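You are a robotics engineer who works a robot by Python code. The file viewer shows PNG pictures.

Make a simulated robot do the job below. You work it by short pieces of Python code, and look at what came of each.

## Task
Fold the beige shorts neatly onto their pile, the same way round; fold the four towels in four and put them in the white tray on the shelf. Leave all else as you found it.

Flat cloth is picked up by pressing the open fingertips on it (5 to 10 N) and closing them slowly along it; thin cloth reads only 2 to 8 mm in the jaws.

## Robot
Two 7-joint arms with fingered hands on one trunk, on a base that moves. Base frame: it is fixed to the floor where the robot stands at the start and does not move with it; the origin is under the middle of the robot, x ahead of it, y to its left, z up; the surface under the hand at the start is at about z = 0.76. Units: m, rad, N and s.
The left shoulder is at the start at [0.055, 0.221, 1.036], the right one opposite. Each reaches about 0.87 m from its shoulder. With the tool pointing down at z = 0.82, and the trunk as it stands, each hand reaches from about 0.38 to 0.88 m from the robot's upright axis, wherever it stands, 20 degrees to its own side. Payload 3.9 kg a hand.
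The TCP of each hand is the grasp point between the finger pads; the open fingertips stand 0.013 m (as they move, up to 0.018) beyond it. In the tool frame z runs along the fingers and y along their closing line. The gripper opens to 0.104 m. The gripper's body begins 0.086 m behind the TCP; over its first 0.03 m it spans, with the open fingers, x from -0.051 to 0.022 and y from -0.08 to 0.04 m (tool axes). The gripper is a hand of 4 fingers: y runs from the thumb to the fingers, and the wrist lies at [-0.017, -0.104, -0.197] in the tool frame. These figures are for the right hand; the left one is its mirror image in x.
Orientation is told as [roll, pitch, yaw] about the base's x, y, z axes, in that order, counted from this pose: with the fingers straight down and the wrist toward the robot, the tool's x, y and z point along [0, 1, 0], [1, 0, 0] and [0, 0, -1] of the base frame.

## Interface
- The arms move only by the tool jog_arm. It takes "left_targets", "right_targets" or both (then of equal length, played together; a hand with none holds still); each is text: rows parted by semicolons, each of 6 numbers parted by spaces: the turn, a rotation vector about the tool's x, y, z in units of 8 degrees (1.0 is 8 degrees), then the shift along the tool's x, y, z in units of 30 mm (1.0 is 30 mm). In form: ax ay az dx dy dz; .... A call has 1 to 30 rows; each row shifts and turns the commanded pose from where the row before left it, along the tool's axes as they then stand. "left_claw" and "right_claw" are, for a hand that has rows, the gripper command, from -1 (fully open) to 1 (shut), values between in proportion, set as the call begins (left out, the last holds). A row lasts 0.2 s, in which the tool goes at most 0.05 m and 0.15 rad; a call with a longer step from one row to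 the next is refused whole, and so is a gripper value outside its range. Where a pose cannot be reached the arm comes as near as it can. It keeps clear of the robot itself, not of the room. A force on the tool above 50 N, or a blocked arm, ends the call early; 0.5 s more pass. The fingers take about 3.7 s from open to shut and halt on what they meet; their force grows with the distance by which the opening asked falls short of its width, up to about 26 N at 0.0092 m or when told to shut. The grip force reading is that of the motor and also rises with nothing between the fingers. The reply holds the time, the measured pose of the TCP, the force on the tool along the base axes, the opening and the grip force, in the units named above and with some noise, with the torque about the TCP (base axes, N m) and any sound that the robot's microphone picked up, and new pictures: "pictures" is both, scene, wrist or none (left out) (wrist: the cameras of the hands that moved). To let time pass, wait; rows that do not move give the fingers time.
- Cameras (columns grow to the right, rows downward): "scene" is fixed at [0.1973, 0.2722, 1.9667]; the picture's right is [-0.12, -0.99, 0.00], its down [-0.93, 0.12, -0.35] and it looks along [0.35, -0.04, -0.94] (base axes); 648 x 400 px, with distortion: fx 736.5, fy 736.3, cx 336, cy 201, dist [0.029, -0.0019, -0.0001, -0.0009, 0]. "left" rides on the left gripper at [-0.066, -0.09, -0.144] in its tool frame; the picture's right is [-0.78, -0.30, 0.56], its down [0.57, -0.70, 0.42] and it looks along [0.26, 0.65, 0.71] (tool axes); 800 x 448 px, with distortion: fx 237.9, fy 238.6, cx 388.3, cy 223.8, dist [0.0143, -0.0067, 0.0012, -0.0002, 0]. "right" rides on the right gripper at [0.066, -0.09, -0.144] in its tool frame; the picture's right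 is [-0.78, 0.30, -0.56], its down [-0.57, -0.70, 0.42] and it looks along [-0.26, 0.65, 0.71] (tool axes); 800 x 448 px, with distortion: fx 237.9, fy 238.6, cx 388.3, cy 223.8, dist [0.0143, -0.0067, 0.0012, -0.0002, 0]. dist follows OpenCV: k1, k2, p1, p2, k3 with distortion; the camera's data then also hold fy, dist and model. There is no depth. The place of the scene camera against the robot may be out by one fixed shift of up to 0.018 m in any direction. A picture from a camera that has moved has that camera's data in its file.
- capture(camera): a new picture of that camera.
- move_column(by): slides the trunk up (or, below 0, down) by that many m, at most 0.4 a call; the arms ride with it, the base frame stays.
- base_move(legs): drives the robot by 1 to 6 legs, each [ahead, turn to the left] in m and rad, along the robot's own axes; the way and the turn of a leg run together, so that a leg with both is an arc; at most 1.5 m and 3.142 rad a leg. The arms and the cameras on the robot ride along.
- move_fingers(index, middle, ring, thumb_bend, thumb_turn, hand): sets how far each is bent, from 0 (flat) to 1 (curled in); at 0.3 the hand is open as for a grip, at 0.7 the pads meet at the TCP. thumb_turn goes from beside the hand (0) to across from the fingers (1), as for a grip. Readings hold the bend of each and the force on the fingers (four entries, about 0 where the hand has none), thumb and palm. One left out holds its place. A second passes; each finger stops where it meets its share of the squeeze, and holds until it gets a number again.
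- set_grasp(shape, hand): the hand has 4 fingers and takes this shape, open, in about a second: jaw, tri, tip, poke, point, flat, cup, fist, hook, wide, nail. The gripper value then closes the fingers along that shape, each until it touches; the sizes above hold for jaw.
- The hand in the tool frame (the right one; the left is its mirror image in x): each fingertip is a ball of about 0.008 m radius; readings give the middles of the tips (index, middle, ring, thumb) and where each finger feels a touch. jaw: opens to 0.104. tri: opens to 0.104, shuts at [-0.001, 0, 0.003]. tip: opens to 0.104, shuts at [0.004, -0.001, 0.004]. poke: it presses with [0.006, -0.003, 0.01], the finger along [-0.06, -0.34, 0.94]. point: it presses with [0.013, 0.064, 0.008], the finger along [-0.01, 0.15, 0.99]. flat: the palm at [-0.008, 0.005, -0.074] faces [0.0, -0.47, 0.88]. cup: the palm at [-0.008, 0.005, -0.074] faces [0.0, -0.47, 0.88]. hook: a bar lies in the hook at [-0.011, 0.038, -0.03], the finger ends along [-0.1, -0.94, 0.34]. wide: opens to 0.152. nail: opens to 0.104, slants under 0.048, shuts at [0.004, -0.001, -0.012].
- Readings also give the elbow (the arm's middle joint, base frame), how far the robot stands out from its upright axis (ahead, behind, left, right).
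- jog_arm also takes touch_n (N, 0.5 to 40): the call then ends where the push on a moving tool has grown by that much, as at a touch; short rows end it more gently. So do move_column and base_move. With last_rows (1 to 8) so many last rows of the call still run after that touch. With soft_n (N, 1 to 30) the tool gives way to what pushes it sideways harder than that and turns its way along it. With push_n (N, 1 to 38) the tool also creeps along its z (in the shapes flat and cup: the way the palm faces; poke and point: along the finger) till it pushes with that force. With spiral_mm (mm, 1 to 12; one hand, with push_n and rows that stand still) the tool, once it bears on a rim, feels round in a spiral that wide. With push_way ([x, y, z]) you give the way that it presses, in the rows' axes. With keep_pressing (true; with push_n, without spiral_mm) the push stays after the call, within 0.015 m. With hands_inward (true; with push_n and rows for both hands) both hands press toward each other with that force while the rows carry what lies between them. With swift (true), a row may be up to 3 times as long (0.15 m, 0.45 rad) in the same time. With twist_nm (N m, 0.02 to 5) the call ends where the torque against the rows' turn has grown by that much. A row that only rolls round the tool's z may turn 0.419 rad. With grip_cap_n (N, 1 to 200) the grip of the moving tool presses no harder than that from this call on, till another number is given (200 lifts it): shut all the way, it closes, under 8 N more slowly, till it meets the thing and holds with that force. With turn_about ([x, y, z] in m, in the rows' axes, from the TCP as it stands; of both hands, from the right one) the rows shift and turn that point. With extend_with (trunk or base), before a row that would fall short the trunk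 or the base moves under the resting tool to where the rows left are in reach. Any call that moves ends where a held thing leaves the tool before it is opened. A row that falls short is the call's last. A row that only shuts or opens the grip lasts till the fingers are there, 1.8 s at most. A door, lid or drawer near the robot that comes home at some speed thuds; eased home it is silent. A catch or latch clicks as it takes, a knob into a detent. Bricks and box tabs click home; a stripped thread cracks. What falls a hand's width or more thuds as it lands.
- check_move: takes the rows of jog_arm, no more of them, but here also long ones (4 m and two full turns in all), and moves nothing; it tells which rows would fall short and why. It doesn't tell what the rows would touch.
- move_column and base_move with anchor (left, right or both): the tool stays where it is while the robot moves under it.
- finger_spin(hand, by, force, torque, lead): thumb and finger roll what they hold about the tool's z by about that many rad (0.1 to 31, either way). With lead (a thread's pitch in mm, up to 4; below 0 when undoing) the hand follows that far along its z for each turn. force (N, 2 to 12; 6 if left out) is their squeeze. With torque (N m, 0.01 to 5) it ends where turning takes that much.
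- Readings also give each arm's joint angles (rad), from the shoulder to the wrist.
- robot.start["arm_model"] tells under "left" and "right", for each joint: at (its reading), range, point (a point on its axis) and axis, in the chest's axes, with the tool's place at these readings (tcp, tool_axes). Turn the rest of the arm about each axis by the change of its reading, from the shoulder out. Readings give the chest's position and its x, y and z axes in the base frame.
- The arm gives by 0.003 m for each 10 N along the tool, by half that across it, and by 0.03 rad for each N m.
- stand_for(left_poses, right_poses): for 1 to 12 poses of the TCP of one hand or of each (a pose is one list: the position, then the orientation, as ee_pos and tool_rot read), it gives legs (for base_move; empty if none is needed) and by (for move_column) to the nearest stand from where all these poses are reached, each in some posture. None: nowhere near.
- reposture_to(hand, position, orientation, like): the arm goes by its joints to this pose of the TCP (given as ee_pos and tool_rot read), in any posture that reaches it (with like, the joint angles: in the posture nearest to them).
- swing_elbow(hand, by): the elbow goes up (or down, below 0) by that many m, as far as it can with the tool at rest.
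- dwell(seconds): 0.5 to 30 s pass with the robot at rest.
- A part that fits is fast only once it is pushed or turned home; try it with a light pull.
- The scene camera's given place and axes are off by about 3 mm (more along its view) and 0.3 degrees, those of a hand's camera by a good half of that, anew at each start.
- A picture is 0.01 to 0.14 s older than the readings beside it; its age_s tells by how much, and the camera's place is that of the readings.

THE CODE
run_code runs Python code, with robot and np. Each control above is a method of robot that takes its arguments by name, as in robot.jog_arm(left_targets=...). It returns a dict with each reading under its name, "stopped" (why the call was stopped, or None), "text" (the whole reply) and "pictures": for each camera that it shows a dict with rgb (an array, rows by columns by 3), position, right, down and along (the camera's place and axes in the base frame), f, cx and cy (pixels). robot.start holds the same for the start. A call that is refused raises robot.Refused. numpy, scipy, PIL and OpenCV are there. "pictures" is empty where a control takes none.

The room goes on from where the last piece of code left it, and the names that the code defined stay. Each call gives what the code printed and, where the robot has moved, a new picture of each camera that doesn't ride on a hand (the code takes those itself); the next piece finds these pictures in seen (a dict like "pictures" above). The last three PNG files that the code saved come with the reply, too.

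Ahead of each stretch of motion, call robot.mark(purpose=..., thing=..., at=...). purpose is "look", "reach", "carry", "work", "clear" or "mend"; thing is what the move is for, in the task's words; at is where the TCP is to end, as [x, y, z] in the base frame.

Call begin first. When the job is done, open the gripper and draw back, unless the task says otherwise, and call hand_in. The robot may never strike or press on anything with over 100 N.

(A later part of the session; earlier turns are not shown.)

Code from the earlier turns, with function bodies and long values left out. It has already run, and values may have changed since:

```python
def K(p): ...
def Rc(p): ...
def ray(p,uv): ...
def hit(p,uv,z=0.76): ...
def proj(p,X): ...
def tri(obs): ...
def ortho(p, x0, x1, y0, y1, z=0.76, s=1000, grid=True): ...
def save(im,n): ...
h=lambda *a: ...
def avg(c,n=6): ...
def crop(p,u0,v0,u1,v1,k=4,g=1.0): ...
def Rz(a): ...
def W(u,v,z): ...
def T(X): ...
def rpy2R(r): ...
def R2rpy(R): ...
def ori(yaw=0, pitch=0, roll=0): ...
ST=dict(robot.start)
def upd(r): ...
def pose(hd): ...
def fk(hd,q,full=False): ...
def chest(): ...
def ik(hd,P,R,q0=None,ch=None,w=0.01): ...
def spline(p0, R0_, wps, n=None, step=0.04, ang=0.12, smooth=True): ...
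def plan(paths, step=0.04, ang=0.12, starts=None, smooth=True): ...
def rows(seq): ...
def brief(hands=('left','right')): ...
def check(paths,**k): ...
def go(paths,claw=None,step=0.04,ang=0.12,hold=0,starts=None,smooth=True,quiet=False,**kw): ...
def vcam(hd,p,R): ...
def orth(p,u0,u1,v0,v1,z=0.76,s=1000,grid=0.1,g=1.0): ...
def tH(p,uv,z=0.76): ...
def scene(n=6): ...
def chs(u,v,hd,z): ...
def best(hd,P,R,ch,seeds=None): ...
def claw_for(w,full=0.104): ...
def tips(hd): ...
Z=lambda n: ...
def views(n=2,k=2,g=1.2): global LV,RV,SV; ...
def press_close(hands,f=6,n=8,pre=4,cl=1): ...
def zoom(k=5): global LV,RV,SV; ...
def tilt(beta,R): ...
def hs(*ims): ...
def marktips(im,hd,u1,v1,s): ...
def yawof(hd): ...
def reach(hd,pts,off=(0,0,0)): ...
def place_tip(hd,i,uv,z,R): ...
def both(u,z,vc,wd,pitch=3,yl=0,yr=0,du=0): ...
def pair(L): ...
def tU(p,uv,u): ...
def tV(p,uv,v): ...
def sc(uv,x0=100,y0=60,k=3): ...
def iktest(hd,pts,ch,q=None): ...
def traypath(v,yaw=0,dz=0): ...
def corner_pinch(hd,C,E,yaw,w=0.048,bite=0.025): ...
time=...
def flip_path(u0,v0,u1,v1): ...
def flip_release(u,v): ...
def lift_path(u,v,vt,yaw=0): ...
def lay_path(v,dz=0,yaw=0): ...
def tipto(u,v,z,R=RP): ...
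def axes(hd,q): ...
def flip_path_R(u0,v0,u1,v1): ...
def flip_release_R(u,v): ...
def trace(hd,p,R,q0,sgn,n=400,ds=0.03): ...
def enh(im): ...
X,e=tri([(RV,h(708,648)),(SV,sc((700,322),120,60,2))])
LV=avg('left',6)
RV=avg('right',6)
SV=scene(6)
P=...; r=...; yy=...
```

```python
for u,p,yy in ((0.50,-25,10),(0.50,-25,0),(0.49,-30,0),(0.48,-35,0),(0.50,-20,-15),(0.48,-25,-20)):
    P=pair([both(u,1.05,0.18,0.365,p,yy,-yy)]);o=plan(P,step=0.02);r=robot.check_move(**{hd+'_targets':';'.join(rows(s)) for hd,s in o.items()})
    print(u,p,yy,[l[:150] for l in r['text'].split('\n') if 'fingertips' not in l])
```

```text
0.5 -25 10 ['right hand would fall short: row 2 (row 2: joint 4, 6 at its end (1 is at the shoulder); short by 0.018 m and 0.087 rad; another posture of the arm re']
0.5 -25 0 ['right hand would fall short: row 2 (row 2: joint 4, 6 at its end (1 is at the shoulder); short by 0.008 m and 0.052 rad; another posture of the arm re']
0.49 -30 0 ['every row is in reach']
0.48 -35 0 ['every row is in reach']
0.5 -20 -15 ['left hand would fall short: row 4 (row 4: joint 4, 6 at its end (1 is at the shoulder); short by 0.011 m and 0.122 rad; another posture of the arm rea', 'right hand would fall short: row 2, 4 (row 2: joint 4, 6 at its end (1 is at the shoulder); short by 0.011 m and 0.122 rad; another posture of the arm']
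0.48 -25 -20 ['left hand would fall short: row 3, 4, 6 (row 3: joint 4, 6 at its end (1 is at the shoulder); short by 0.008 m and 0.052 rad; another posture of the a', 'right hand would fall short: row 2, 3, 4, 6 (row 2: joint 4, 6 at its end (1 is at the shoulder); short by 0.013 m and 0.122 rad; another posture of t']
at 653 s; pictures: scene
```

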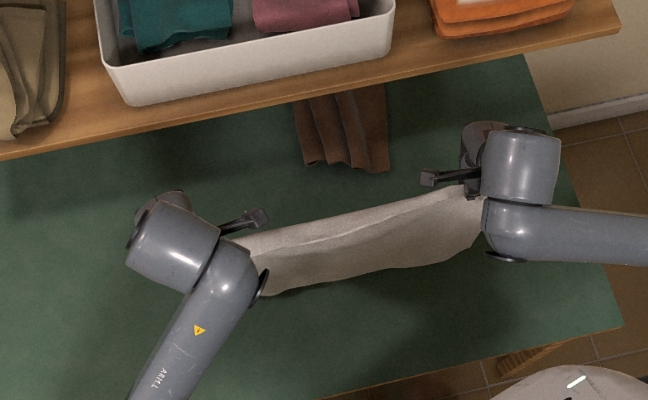

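```python
import time
brief(['left','right'])
views(3,2,1.0)
```

```text
left T [0.5469 0.3613 1.0618] rpy [-0.1 11.9 17.9] F [0.0, 0.2, -0.6] w 0.0 gf 26.2 elb [0.26 0.52 1.07]
right T [ 0.5472 -0.0013  1.0618] rpy [ -0.2  11.8 -17.6] F [0.8, -0.2, 0.0] w 0.0 gf 26.3 elb [ 0.35 -0.29  1.12]
t 651.8 stopped None chest [0.1212 0.1243 1.2886]
at 653 s; pictures: a.png, b.png
```

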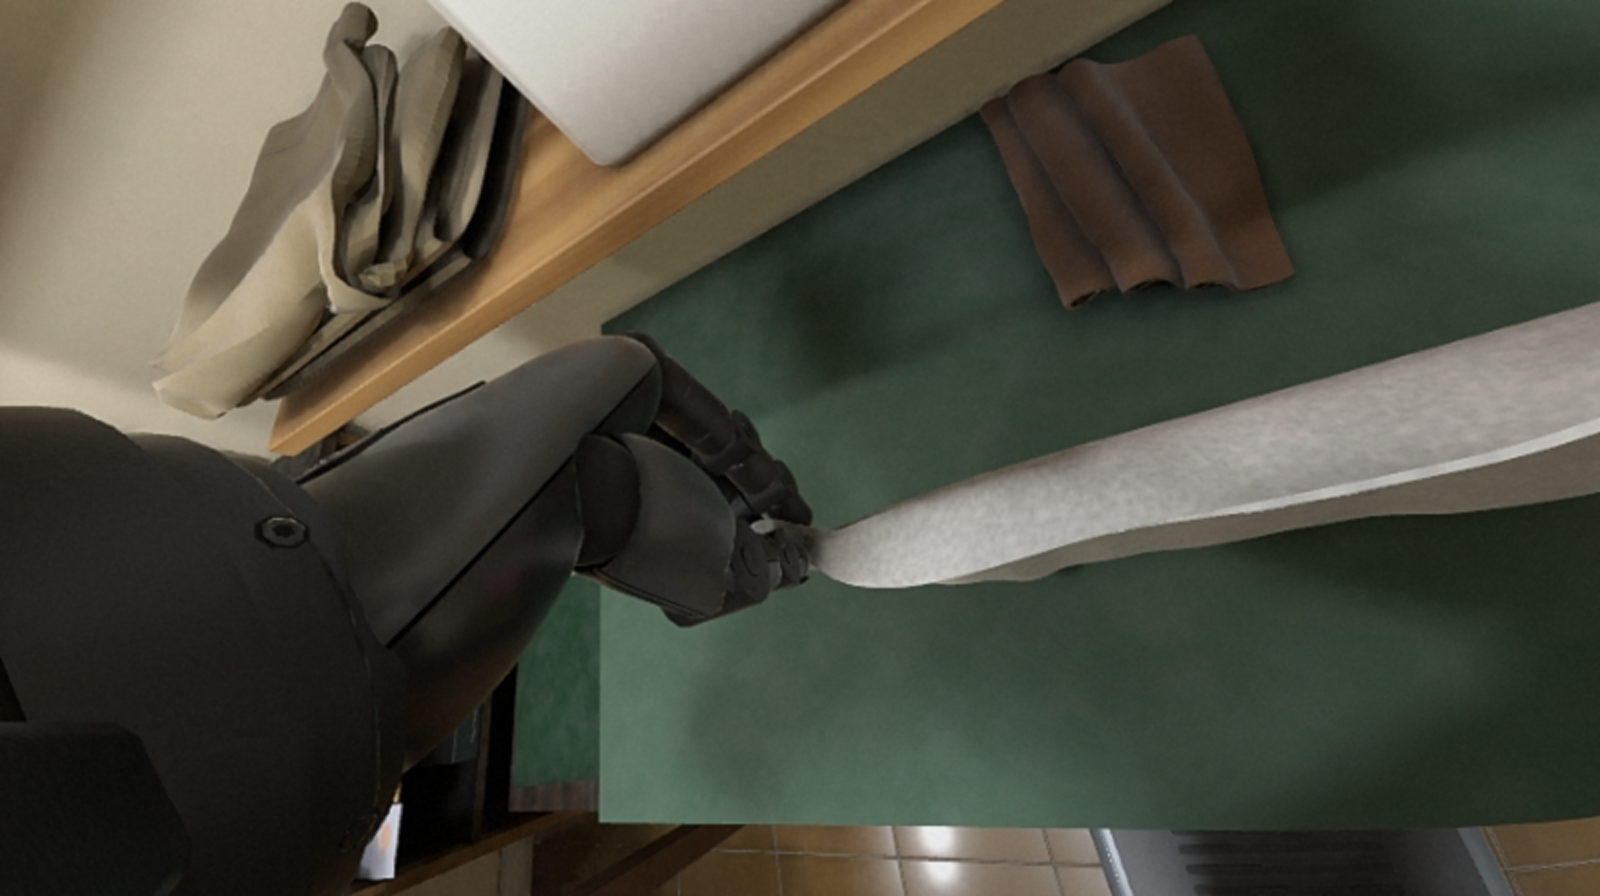

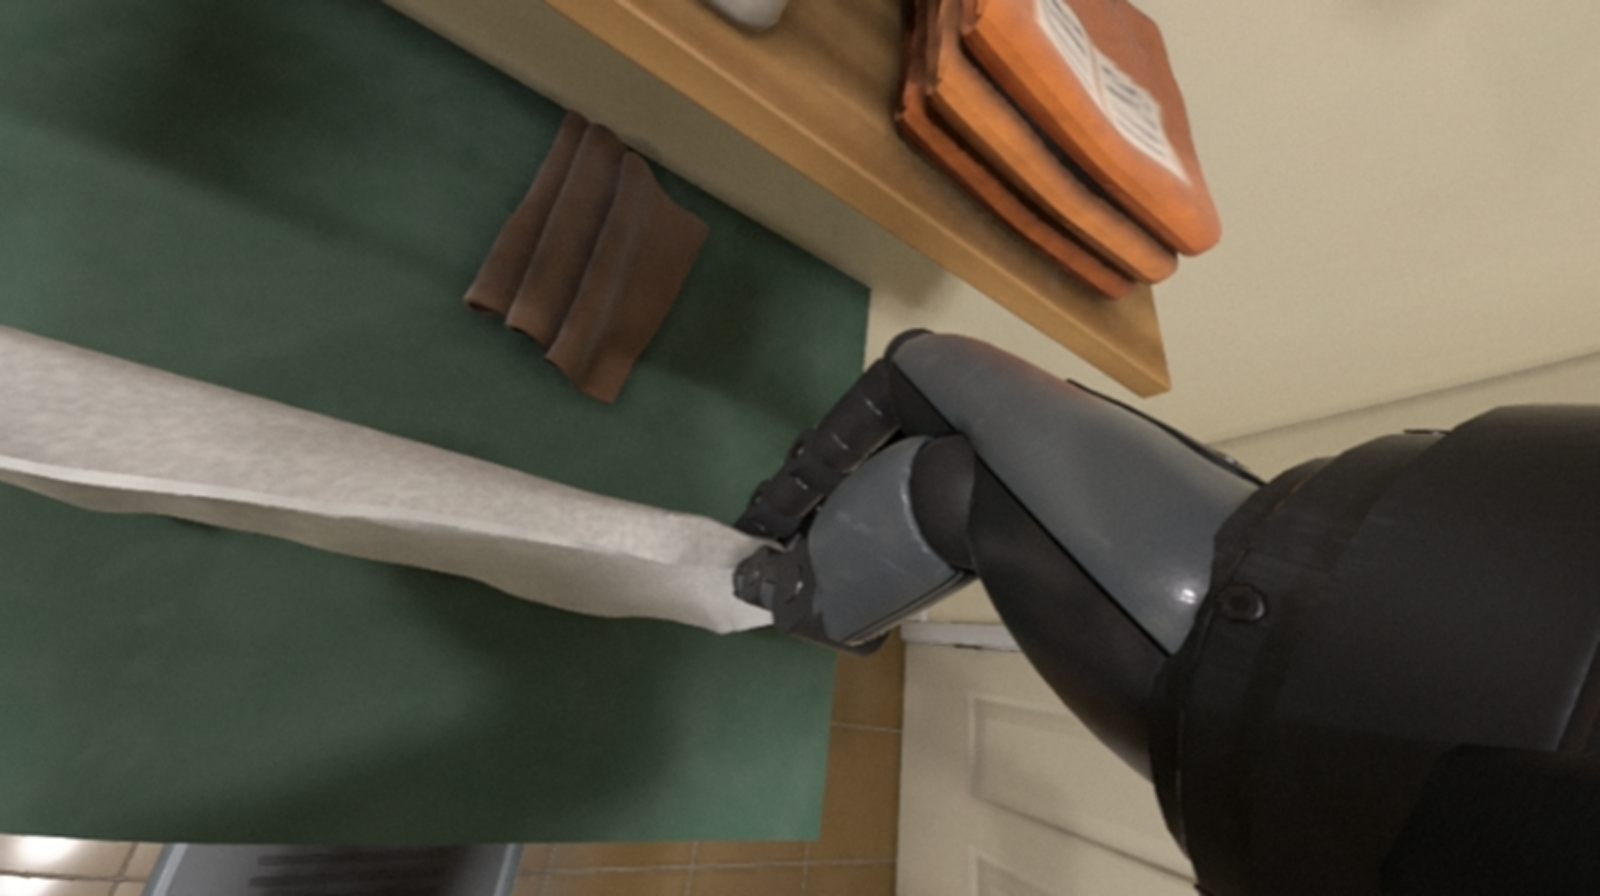

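```python
save(crop(SV,100,60,560,400,3,1.0),'c.png')
print(ST['right_joint angles'],ST['left_joint angles'])
SW=[both(0.50,1.052,0.18,0.365,-27,8,-8),both(0.48,1.04,0.18,0.366,-33,4,-4),both(0.52,1.024,0.18,0.366,-24),both(0.58,1.015,0.18,0.366,-10),both(0.625,0.992,0.18,0.366,0),both(0.665,0.955,0.18,0.366,7),both(0.69,0.915,0.18,0.366,12),both(0.70,0.885,0.18,0.366,15)]
r=check(pair(SW),step=0.025)
print(r.keys())
```

```text
[0.489, 0.846, -0.684, 2.505, 0.625, -2.004, 1.503] [0.155, 0.677, -0.267, 2.484, 0.464, -2.007, 0.988]
16 rows: right hand would fall short: row 2 (row 2: joint 4, 6 at its end (1 is at the shoulder); short by 0.011 m and 0.052 rad; another posture of the arm reaches the last pose; with extend_with the robot looks for a place from which the rows are in reach)
left fingertips at the last pose, as now bent (base frame): [[0.666, 0.429, 0.882], [0.664, 0.448, 0.882], [0.653, 0.465, 0.885], [0.65, 0.436, 0.88]]
right fingertips at the last pose, as now bent (base frame): [[0.698, 0.079, 0.881], [0.699, 0.061, 0.88], [0.699, 0.043, 0.885], [0.684, 0.07, 0.88]]
dict_keys(['stopped', 'text', 'right hand would fall short', 'left fingertips at the last pose, as now bent (base frame)', 'right fingertips at the last pose, as now bent (base frame)', 'pictures'])
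at 653 s; pictures: scene, c.png
```

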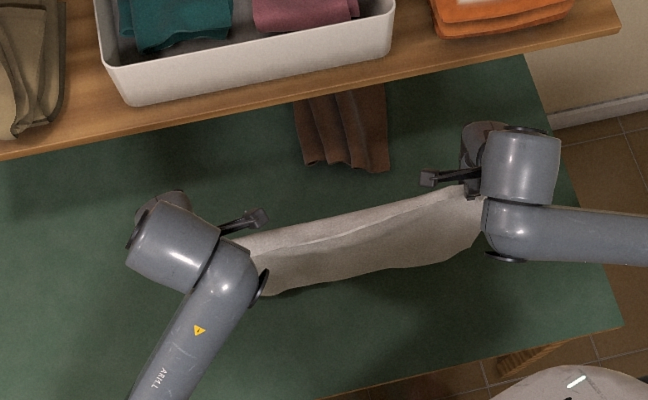

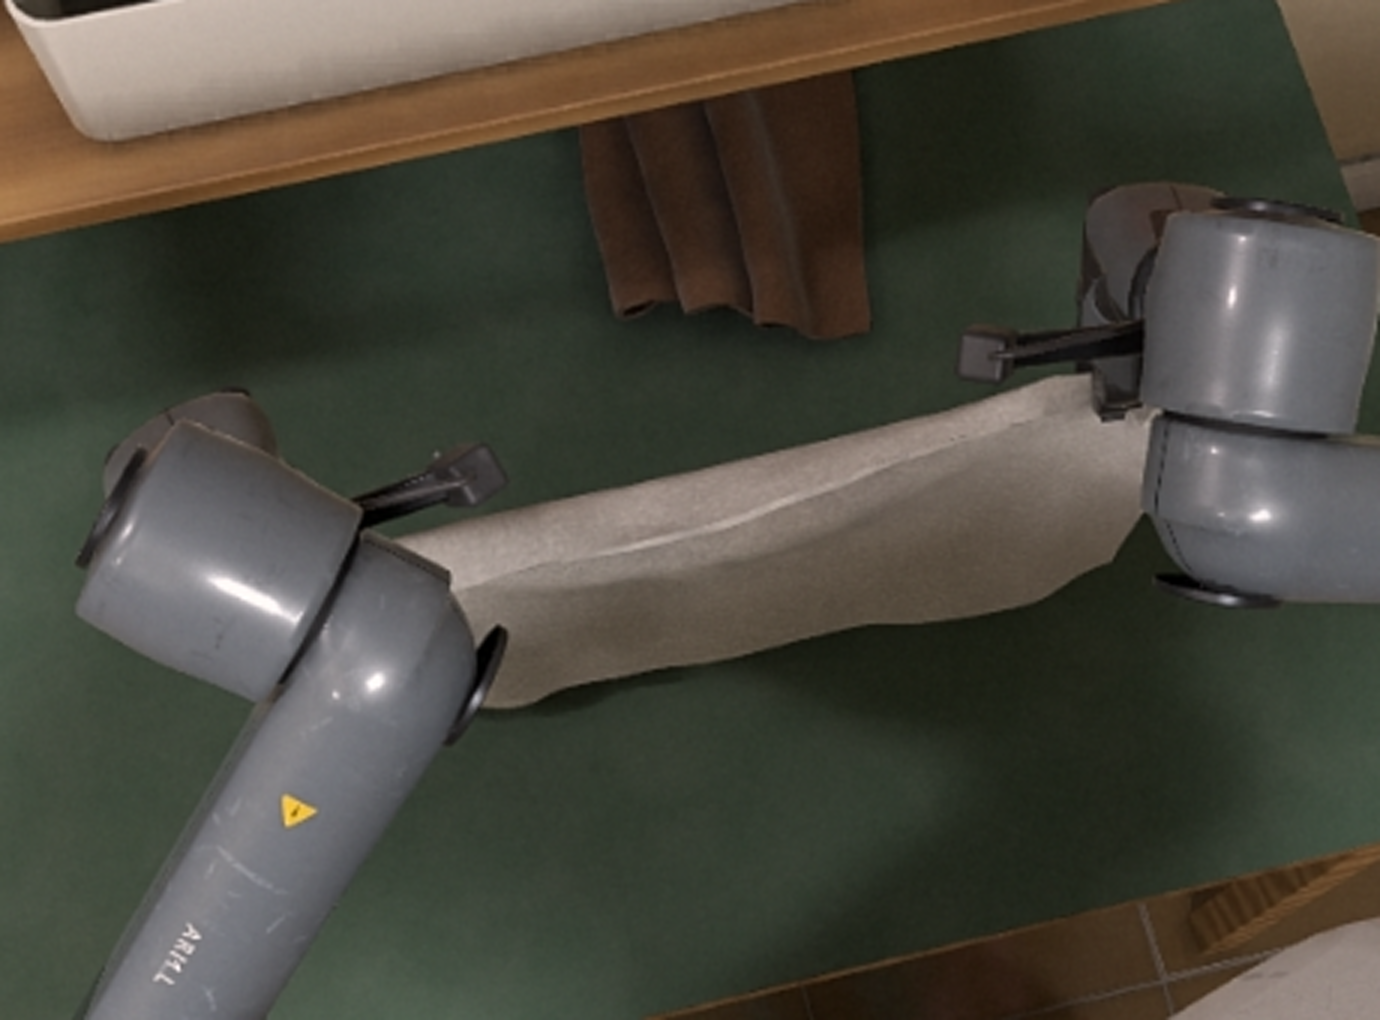

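```python
vc=0.18;wd=0.367
A=[both(0.60,1.062,vc,0.365,2,14,-14),both(0.642,1.052,vc,wd,16,10,-10)]
SW=[both(0.640,1.024,vc,wd,15,9,-9),both(0.622,1.003,vc,wd,11,8,-8),both(0.59,0.985,vc,wd,5,7,-7),both(0.545,0.955,vc,wd,-3,6,-6),both(0.51,0.91,vc,wd,-8,5,-5),both(0.498,0.882,vc,wd,-9,5,-5)]
RT=[both(0.53,0.873,vc,wd,-6,4,-4),both(0.57,0.856,vc,wd,-2,3,-3),both(0.605,0.83,vc,wd,0,2,-2)]
r=check(pair(A+SW+RT),step=0.028)
ch=chest()
iktest('right',[(T(p),R) for p,R in pair(A+SW+RT)['right']],ch)
iktest('left',[(T(p),R) for p,R in pair(A+SW+RT)['left']],ch)
```

```text
17 rows: every row is in reach
left fingertips at the last pose, as now bent (base frame): [[0.571, 0.419, 0.825], [0.568, 0.438, 0.825], [0.558, 0.455, 0.83], [0.554, 0.426, 0.827]]
right fingertips at the last pose, as now bent (base frame): [[0.602, 0.069, 0.826], [0.603, 0.051, 0.825], [0.603, 0.033, 0.83], [0.588, 0.06, 0.828]]
   [ 0.6   -0.003  1.062] err 0.0 0.0 q [ 0.54  0.91 -0.82  2.44  0.36 -1.81  1.44] elb [ 0.36 -0.29  1.14] wr [0.49 0.01 1.25]
   [ 0.642 -0.003  1.052] err 0.0 0.0 q [ 0.52  0.96 -0.95  2.35  0.05 -1.58  1.45] elb [ 0.35 -0.3   1.15] wr [0.49 0.01 1.21]
   [ 0.64  -0.003  1.024] err 0.0 0.0 q [ 0.48  0.97 -0.98  2.32  0.01 -1.51  1.46] elb [ 0.34 -0.31  1.14] wr [0.49 0.   1.19]
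   [ 0.622 -0.004  1.003] err 0.0 0.0 q [ 0.45  0.98 -0.99  2.34  0.04 -1.5   1.46] elb [ 0.33 -0.31  1.14] wr [ 0.48 -0.    1.18]
   [ 0.59  -0.004  0.985] err 0.0 0.0 q [ 0.4   1.   -0.99  2.39  0.12 -1.51  1.45] elb [ 0.32 -0.32  1.14] wr [ 0.47 -0.01  1.17]
   [ 0.545 -0.003  0.955] err 0.0 0.0 q [ 0.33  1.03 -1.01  2.44  0.19 -1.51  1.44] elb [ 0.3  -0.32  1.14] wr [ 0.45 -0.01  1.16]
   [ 0.51  -0.004  0.91 ] err 0.0 0.0 q [ 0.26  1.03 -1.07  2.41  0.16 -1.45  1.45] elb [ 0.28 -0.33  1.13] wr [ 0.43 -0.01  1.12]
   [ 0.498 -0.004  0.882] err 0.0 0.0 q [ 0.22  1.01 -1.12  2.36  0.1  -1.4   1.47] elb [ 0.27 -0.32  1.12] wr [ 0.42 -0.01  1.09]
   [ 0.53  -0.004  0.873] err 0.0 0.0 q [ 0.26  0.99 -1.12  2.27  0.08 -1.34  1.45] elb [ 0.28 -0.32  1.12] wr [ 0.45 -0.01  1.08]
   [ 0.57  -0.004  0.856] err 0.0 0.0 q [ 0.3   0.94 -1.12  2.13  0.03 -1.24  1.44] elb [ 0.29 -0.31  1.11] wr [ 0.47 -0.02  1.06]
   [ 0.605 -0.004  0.83 ] err 0.0 0.0 q [ 0.34  0.88 -1.14  1.97  0.01 -1.13  1.43] elb [ 0.3  -0.29  1.1 ] wr [ 0.5  -0.02  1.03]
   [0.6   0.362 1.062] err 0.0 0.0 q [ 0.15  0.74 -0.35  2.42  0.26 -1.72  0.94] elb [0.25 0.54 1.07] wr [0.49 0.35 1.25]
   [0.642 0.364 1.052] err 0.0 0.0 q [ 0.07  0.77 -0.42  2.35  0.02 -1.38  0.94] elb [0.23 0.54 1.07] wr [0.49 0.35 1.21]
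   [0.64  0.363 1.024] err 0.0 0.0 q [ 0.03  0.77 -0.44  2.31 -0.   -1.31  0.95] elb [0.22 0.54 1.07] wr [0.49 0.36 1.19]
   [0.622 0.364 1.003] err 0.0 0.0 q [-0.02  0.78 -0.44  2.33  0.04 -1.31  0.93] elb [0.2  0.54 1.07] wr [0.48 0.36 1.18]
   [0.59  0.364 0.985] err 0.0 0.0 q [-0.08  0.8  -0.43  2.38  0.12 -1.36  0.9 ] elb [0.19 0.55 1.08] wr [0.47 0.37 1.17]
   [0.545 0.364 0.955] err 0.0 0.0 q [-0.17  0.83 -0.42  2.42  0.2  -1.4   0.88] elb [0.16 0.55 1.08] wr [0.45 0.37 1.16]
   [0.51  0.363 0.91 ] err 0.0 0.0 q [-0.26  0.84 -0.46  2.4   0.19 -1.33  0.87] elb [0.14 0.55 1.09] wr [0.43 0.37 1.12]
   [0.498 0.363 0.882] err 0.0 0.0 q [-0.31  0.83 -0.5   2.35  0.14 -1.27  0.87] elb [0.12 0.55 1.09] wr [0.42 0.37 1.09]
   [0.53  0.363 0.873] err 0.0 0.0 q [-0.23  0.8  -0.52  2.26  0.12 -1.21  0.86] elb [0.14 0.54 1.08] wr [0.45 0.37 1.08]
   [0.57  0.364 0.856] err 0.0 0.0 q [-0.16  0.75 -0.55  2.12  0.08 -1.1   0.85] elb [0.16 0.53 1.07] wr [0.47 0.38 1.06]
   [0.605 0.364 0.83 ] err 0.0 0.0 q [-0.07  0.7  -0.58  1.96  0.06 -1.    0.83] elb [0.19 0.52 1.06] wr [0.5  0.38 1.03]
at 653 s; pictures: scene
```

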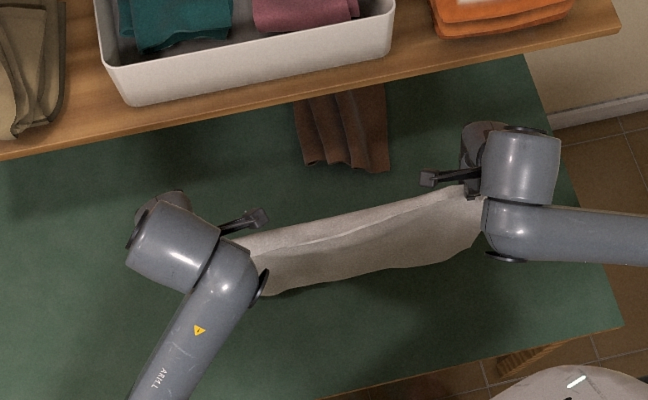

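```python
robot.mark(purpose='work',thing='white towel',at=W(0.498,0.18,0.882).tolist())
go(pair(A),step=0.022,quiet=True)
go(pair(SW),step=0.022)
views(3,2,1.0);save(crop(SV,100,60,560,400,3,1.0),'c.png')
```

```text
left T [0.4982 0.3634 0.882 ] rpy [-0.2  8.6  4.9] F [0.1, 0.2, -0.4] w 0.0 gf 26.2 elb [0.12 0.55 1.09]
right T [ 0.4985 -0.0031  0.8811] rpy [ 0.   8.8 -5.2] F [0.6, -0.1, 0.1] w 0.0 gf 25.7 elb [ 0.27 -0.32  1.12]
t 657.0 stopped None chest [0.1214 0.1241 1.2888]
at 657 s; pictures: scene, a.png, b.png, c.png
```

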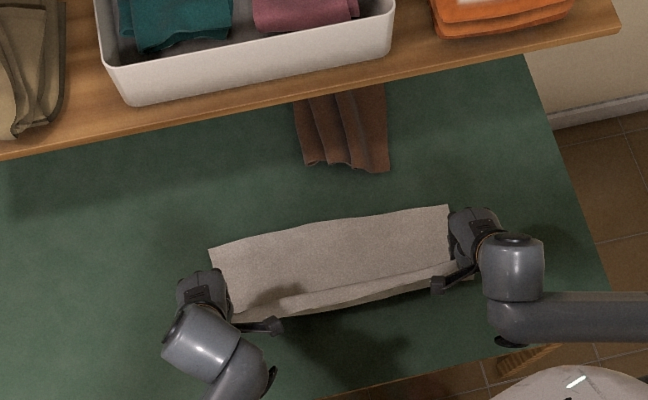

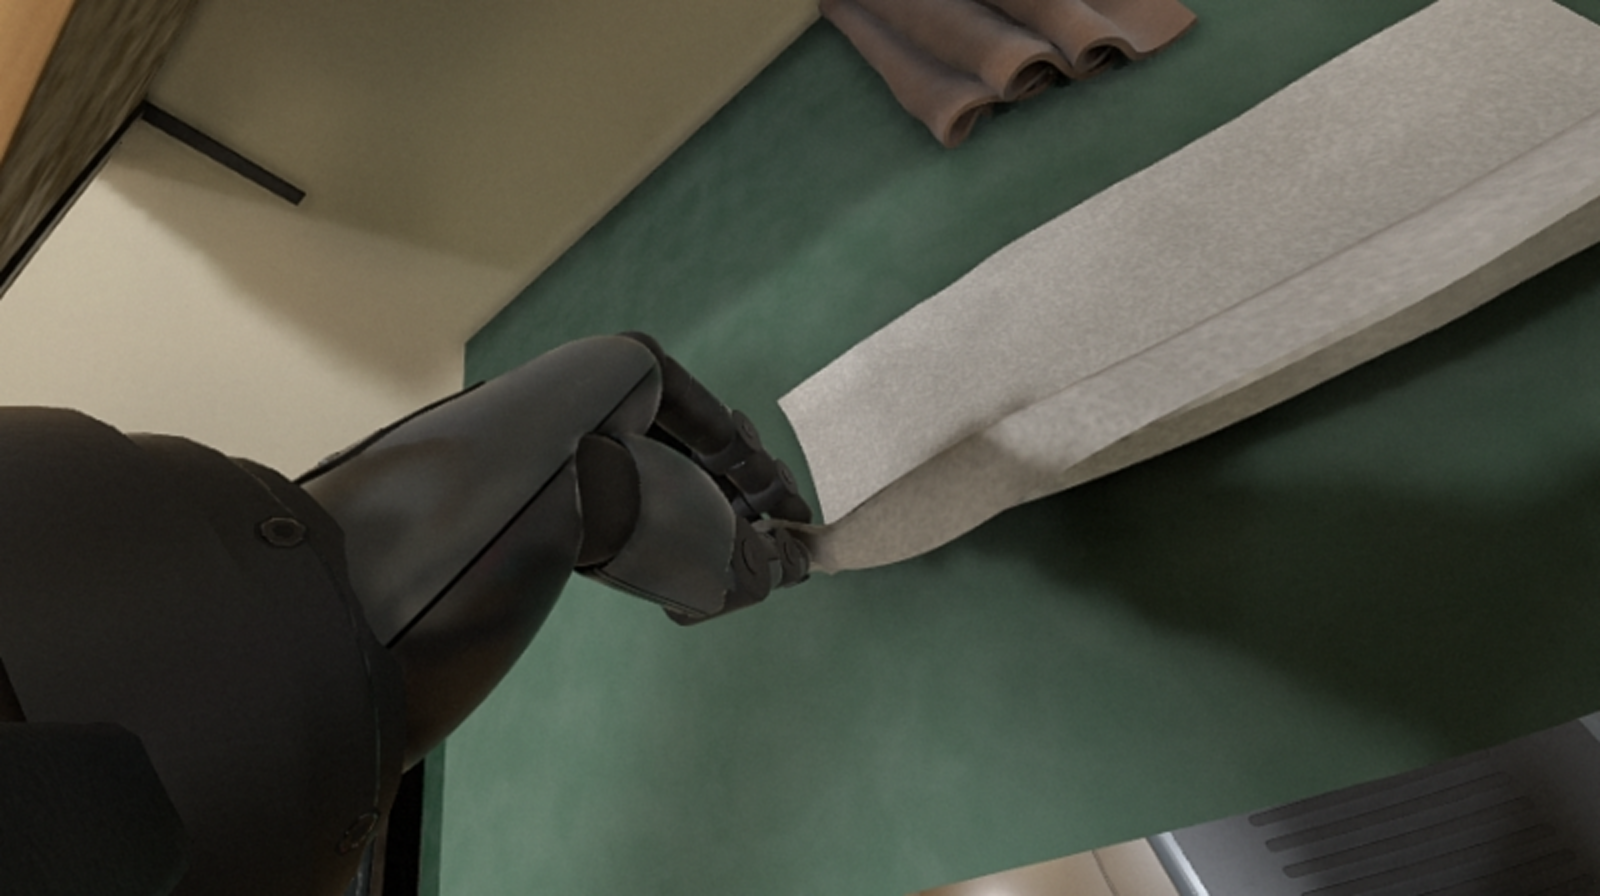

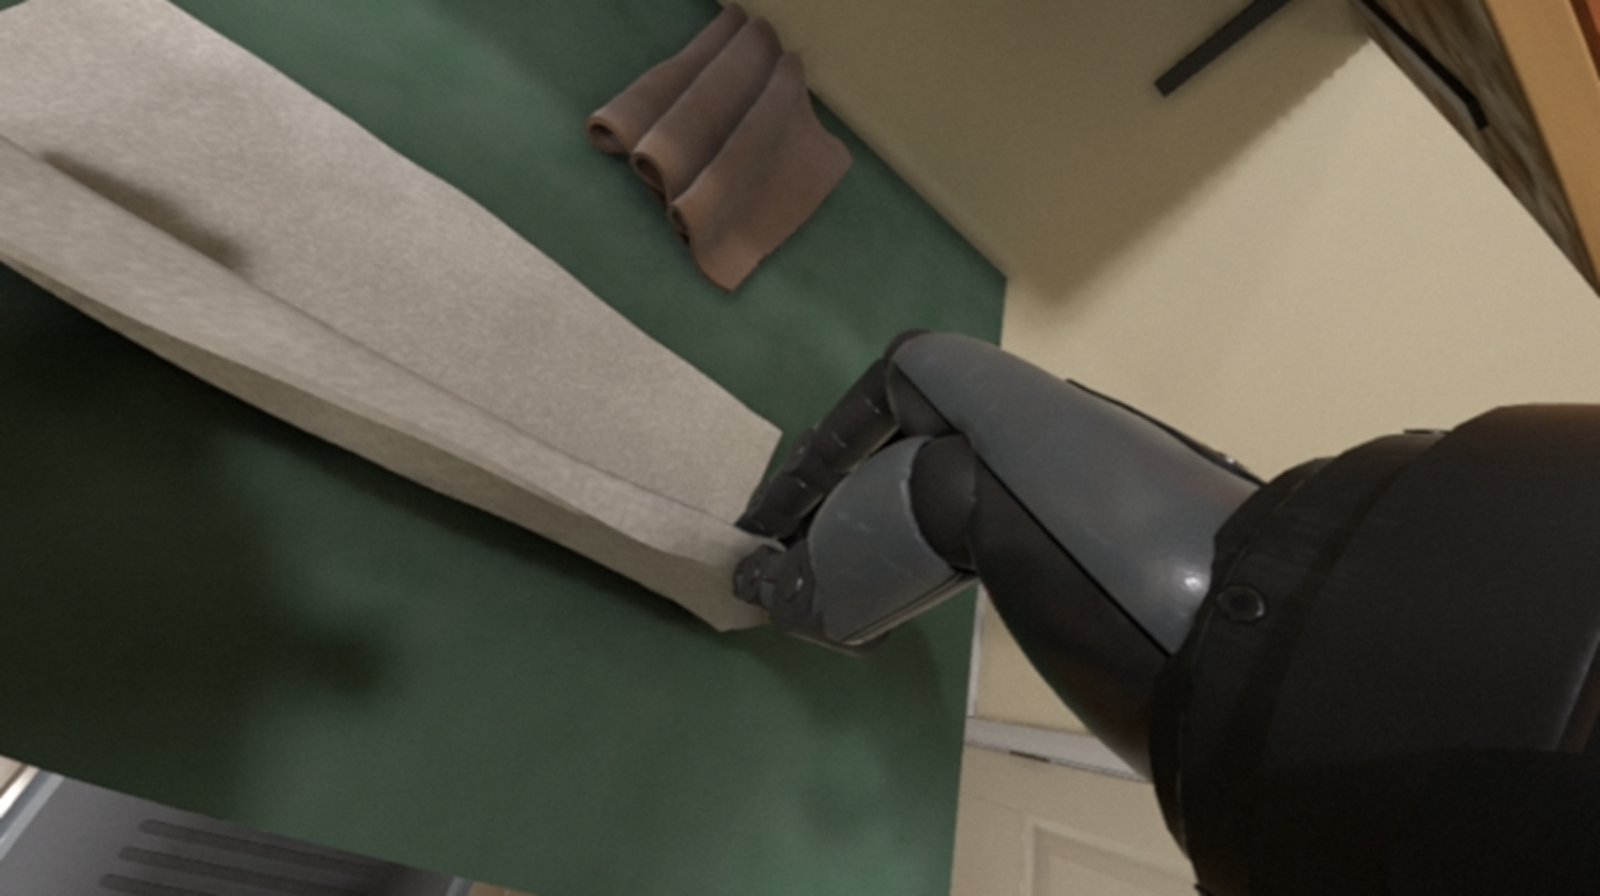

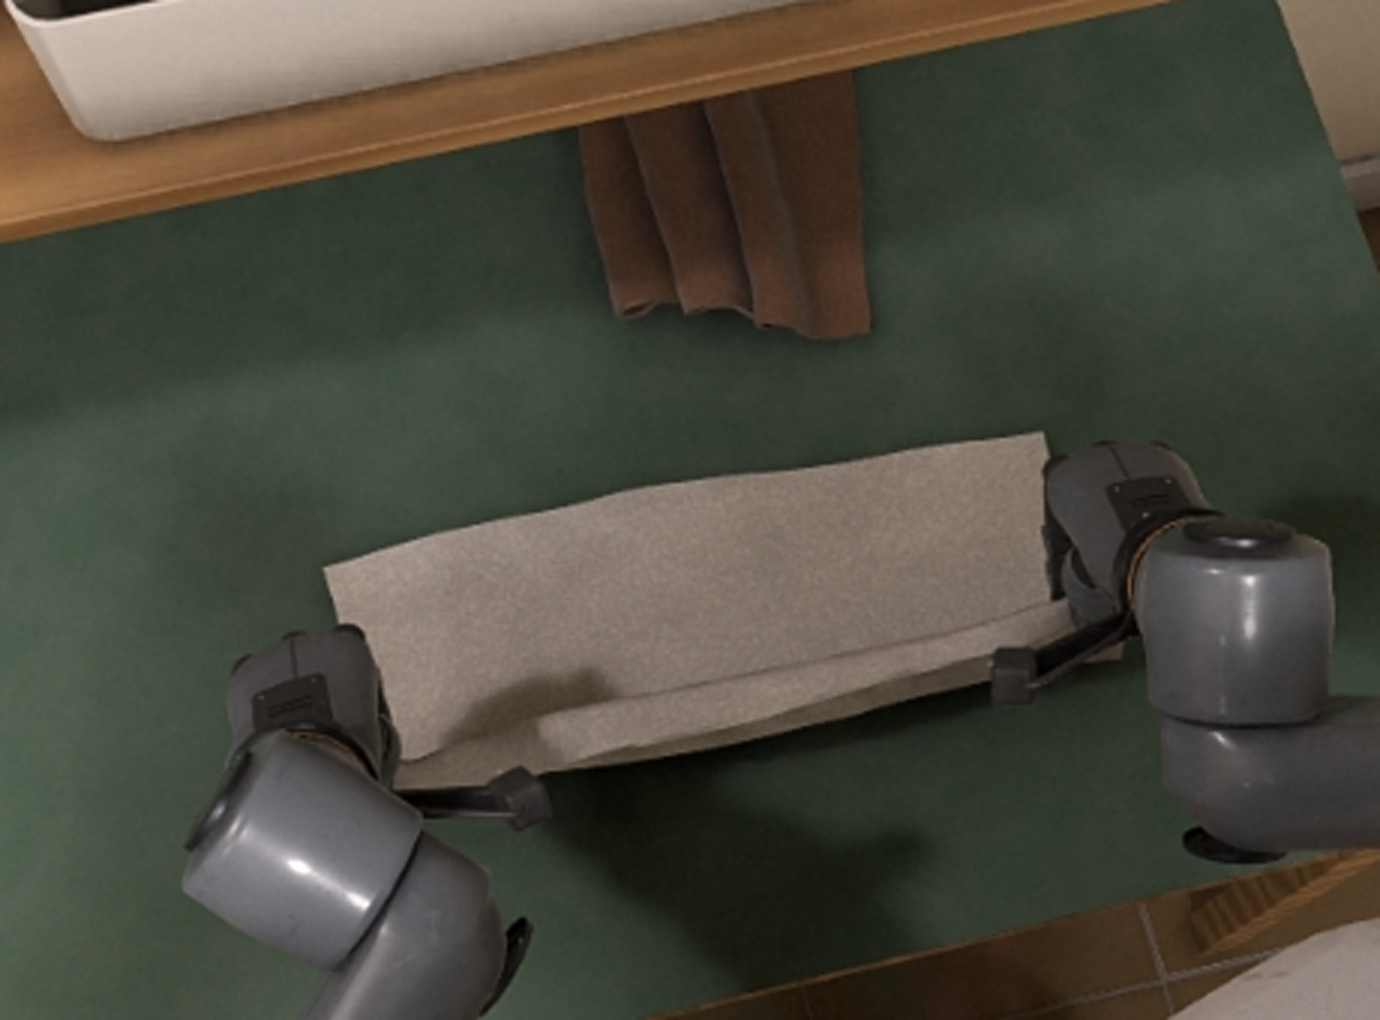

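```python
for nm,uv in [('L',(324,567)),('q1',(480,521)),('mid',(640,487)),('q3',(820,466)),('R',(1043,432))]:
    print(nm,tH(SV,sc(uv),0.763))
print('Lcam',tH(LV,h(778,401),0.763),'Rcam',tH(RV,h(782,432),0.763))
print('triL',[ (T(x),e) for x,e in [tri([(LV,h(778,401)),(SV,sc((324,567)))])]])
print('triR',[ (T(x),e) for x,e in [tri([(RV,h(782,432)),(SV,sc((1043,432)))])]])
print('top right corner',[ (T(x),e) for x,e in [tri([(RV,h(722,630)),(SV,sc((1122,657)))])]])
save(crop(LV,340,220,480,320,8,1.3),'a.png');save(crop(RV,320,230,460,340,8,1.3),'b.png')
```

```text
L [0.6475 0.3823 0.763 ]
q1 [0.6539 0.2909 0.763 ]
mid [0.6528 0.1974 0.763 ]
q3 [0.6412 0.0934 0.763 ]
R [ 0.6316 -0.0379  0.763 ]
Lcam [0.645  0.3833 0.763 ] Rcam [ 0.624  -0.0369  0.763 ]
triL [(array([0.6482, 0.3836, 0.7595]), [0.0010190212896425657, 0.001019021289642635])]
triR [(array([ 0.6376, -0.0435,  0.7435]), [0.000973429775016871, 0.0009734297750167458])]
top right corner [(array([ 0.4826, -0.0344,  0.7926]), [0.0037171326395361404, 0.0037171326395359318])]
at 657 s; pictures: a.png, b.png
```

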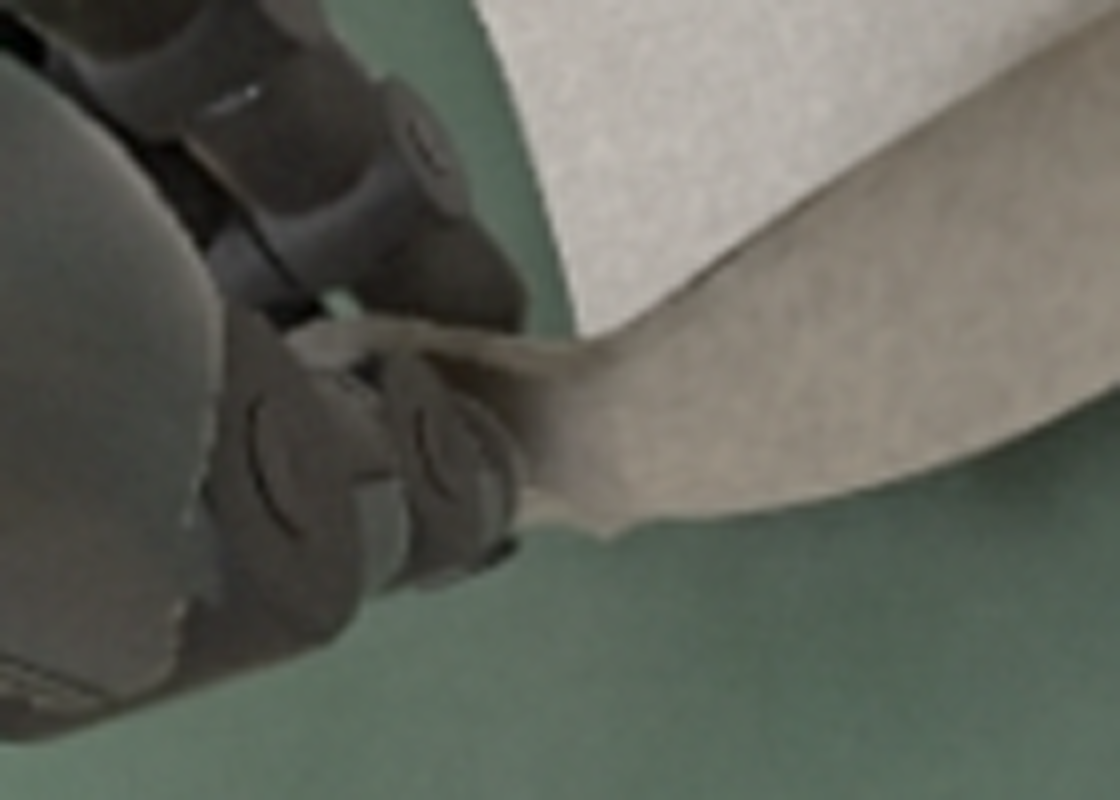

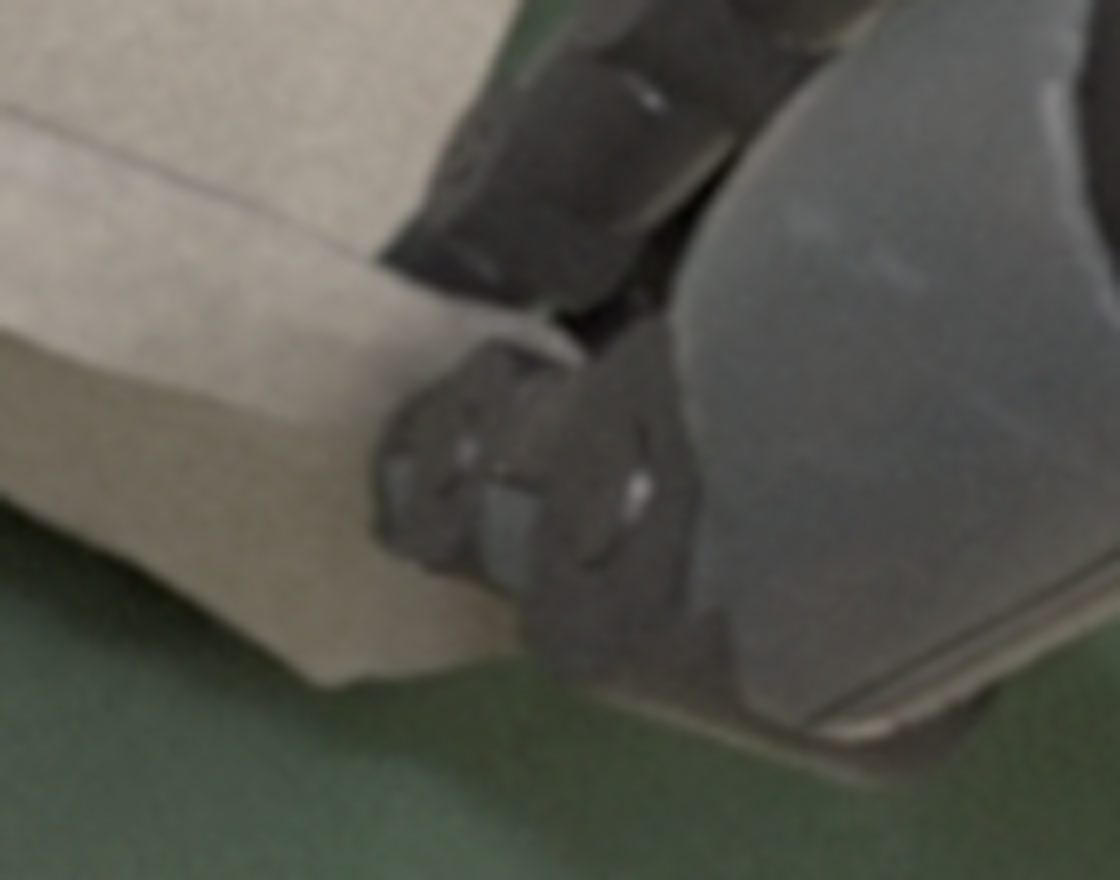

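```python
vc=0.173;wd=0.368;du=0.009
RT=[both(0.53,0.872,0.178,wd,-10,4,-4,0.003),both(0.566,0.853,0.176,wd,-12,3,-3,0.006),both(0.598,0.826,0.174,wd,-15,2,-2,0.008),both(0.615,0.802,vc,wd,-17,1,-3,du)]
r=check(pair(RT),step=0.02)
if 'every row' in r['text']:
    robot.mark(purpose='work',thing='white towel',at=W(0.615,vc,0.802).tolist())
    go(pair(RT),step=0.02)
    views(3,2,1.0);save(crop(SV,100,60,560,400,3,1.0),'c.png')
```

```text
8 rows: every row is in reach
left fingertips at the last pose, as now bent (base frame): [[0.59, 0.415, 0.794], [0.587, 0.434, 0.794], [0.579, 0.451, 0.801], [0.574, 0.422, 0.801]]
right fingertips at the last pose, as now bent (base frame): [[0.603, 0.062, 0.798], [0.603, 0.044, 0.797], [0.605, 0.026, 0.802], [0.59, 0.054, 0.804]]
left T [0.6231 0.3566 0.8017] rpy [ 0.2 17.2  1. ] F [0.1, 0.2, -0.4] w 0.0 gf 26.0 elb [0.26 0.51 1.06]
right T [ 0.605  -0.0101  0.8026] rpy [ 0.1 17.2 -3.1] F [0.5, 0.0, 0.2] w 0.0 gf 26.1 elb [ 0.33 -0.28  1.1 ]
t 659.3 stopped None chest [0.1207 0.124  1.2886]
at 659 s; pictures: scene, a.png, b.png, c.png
```

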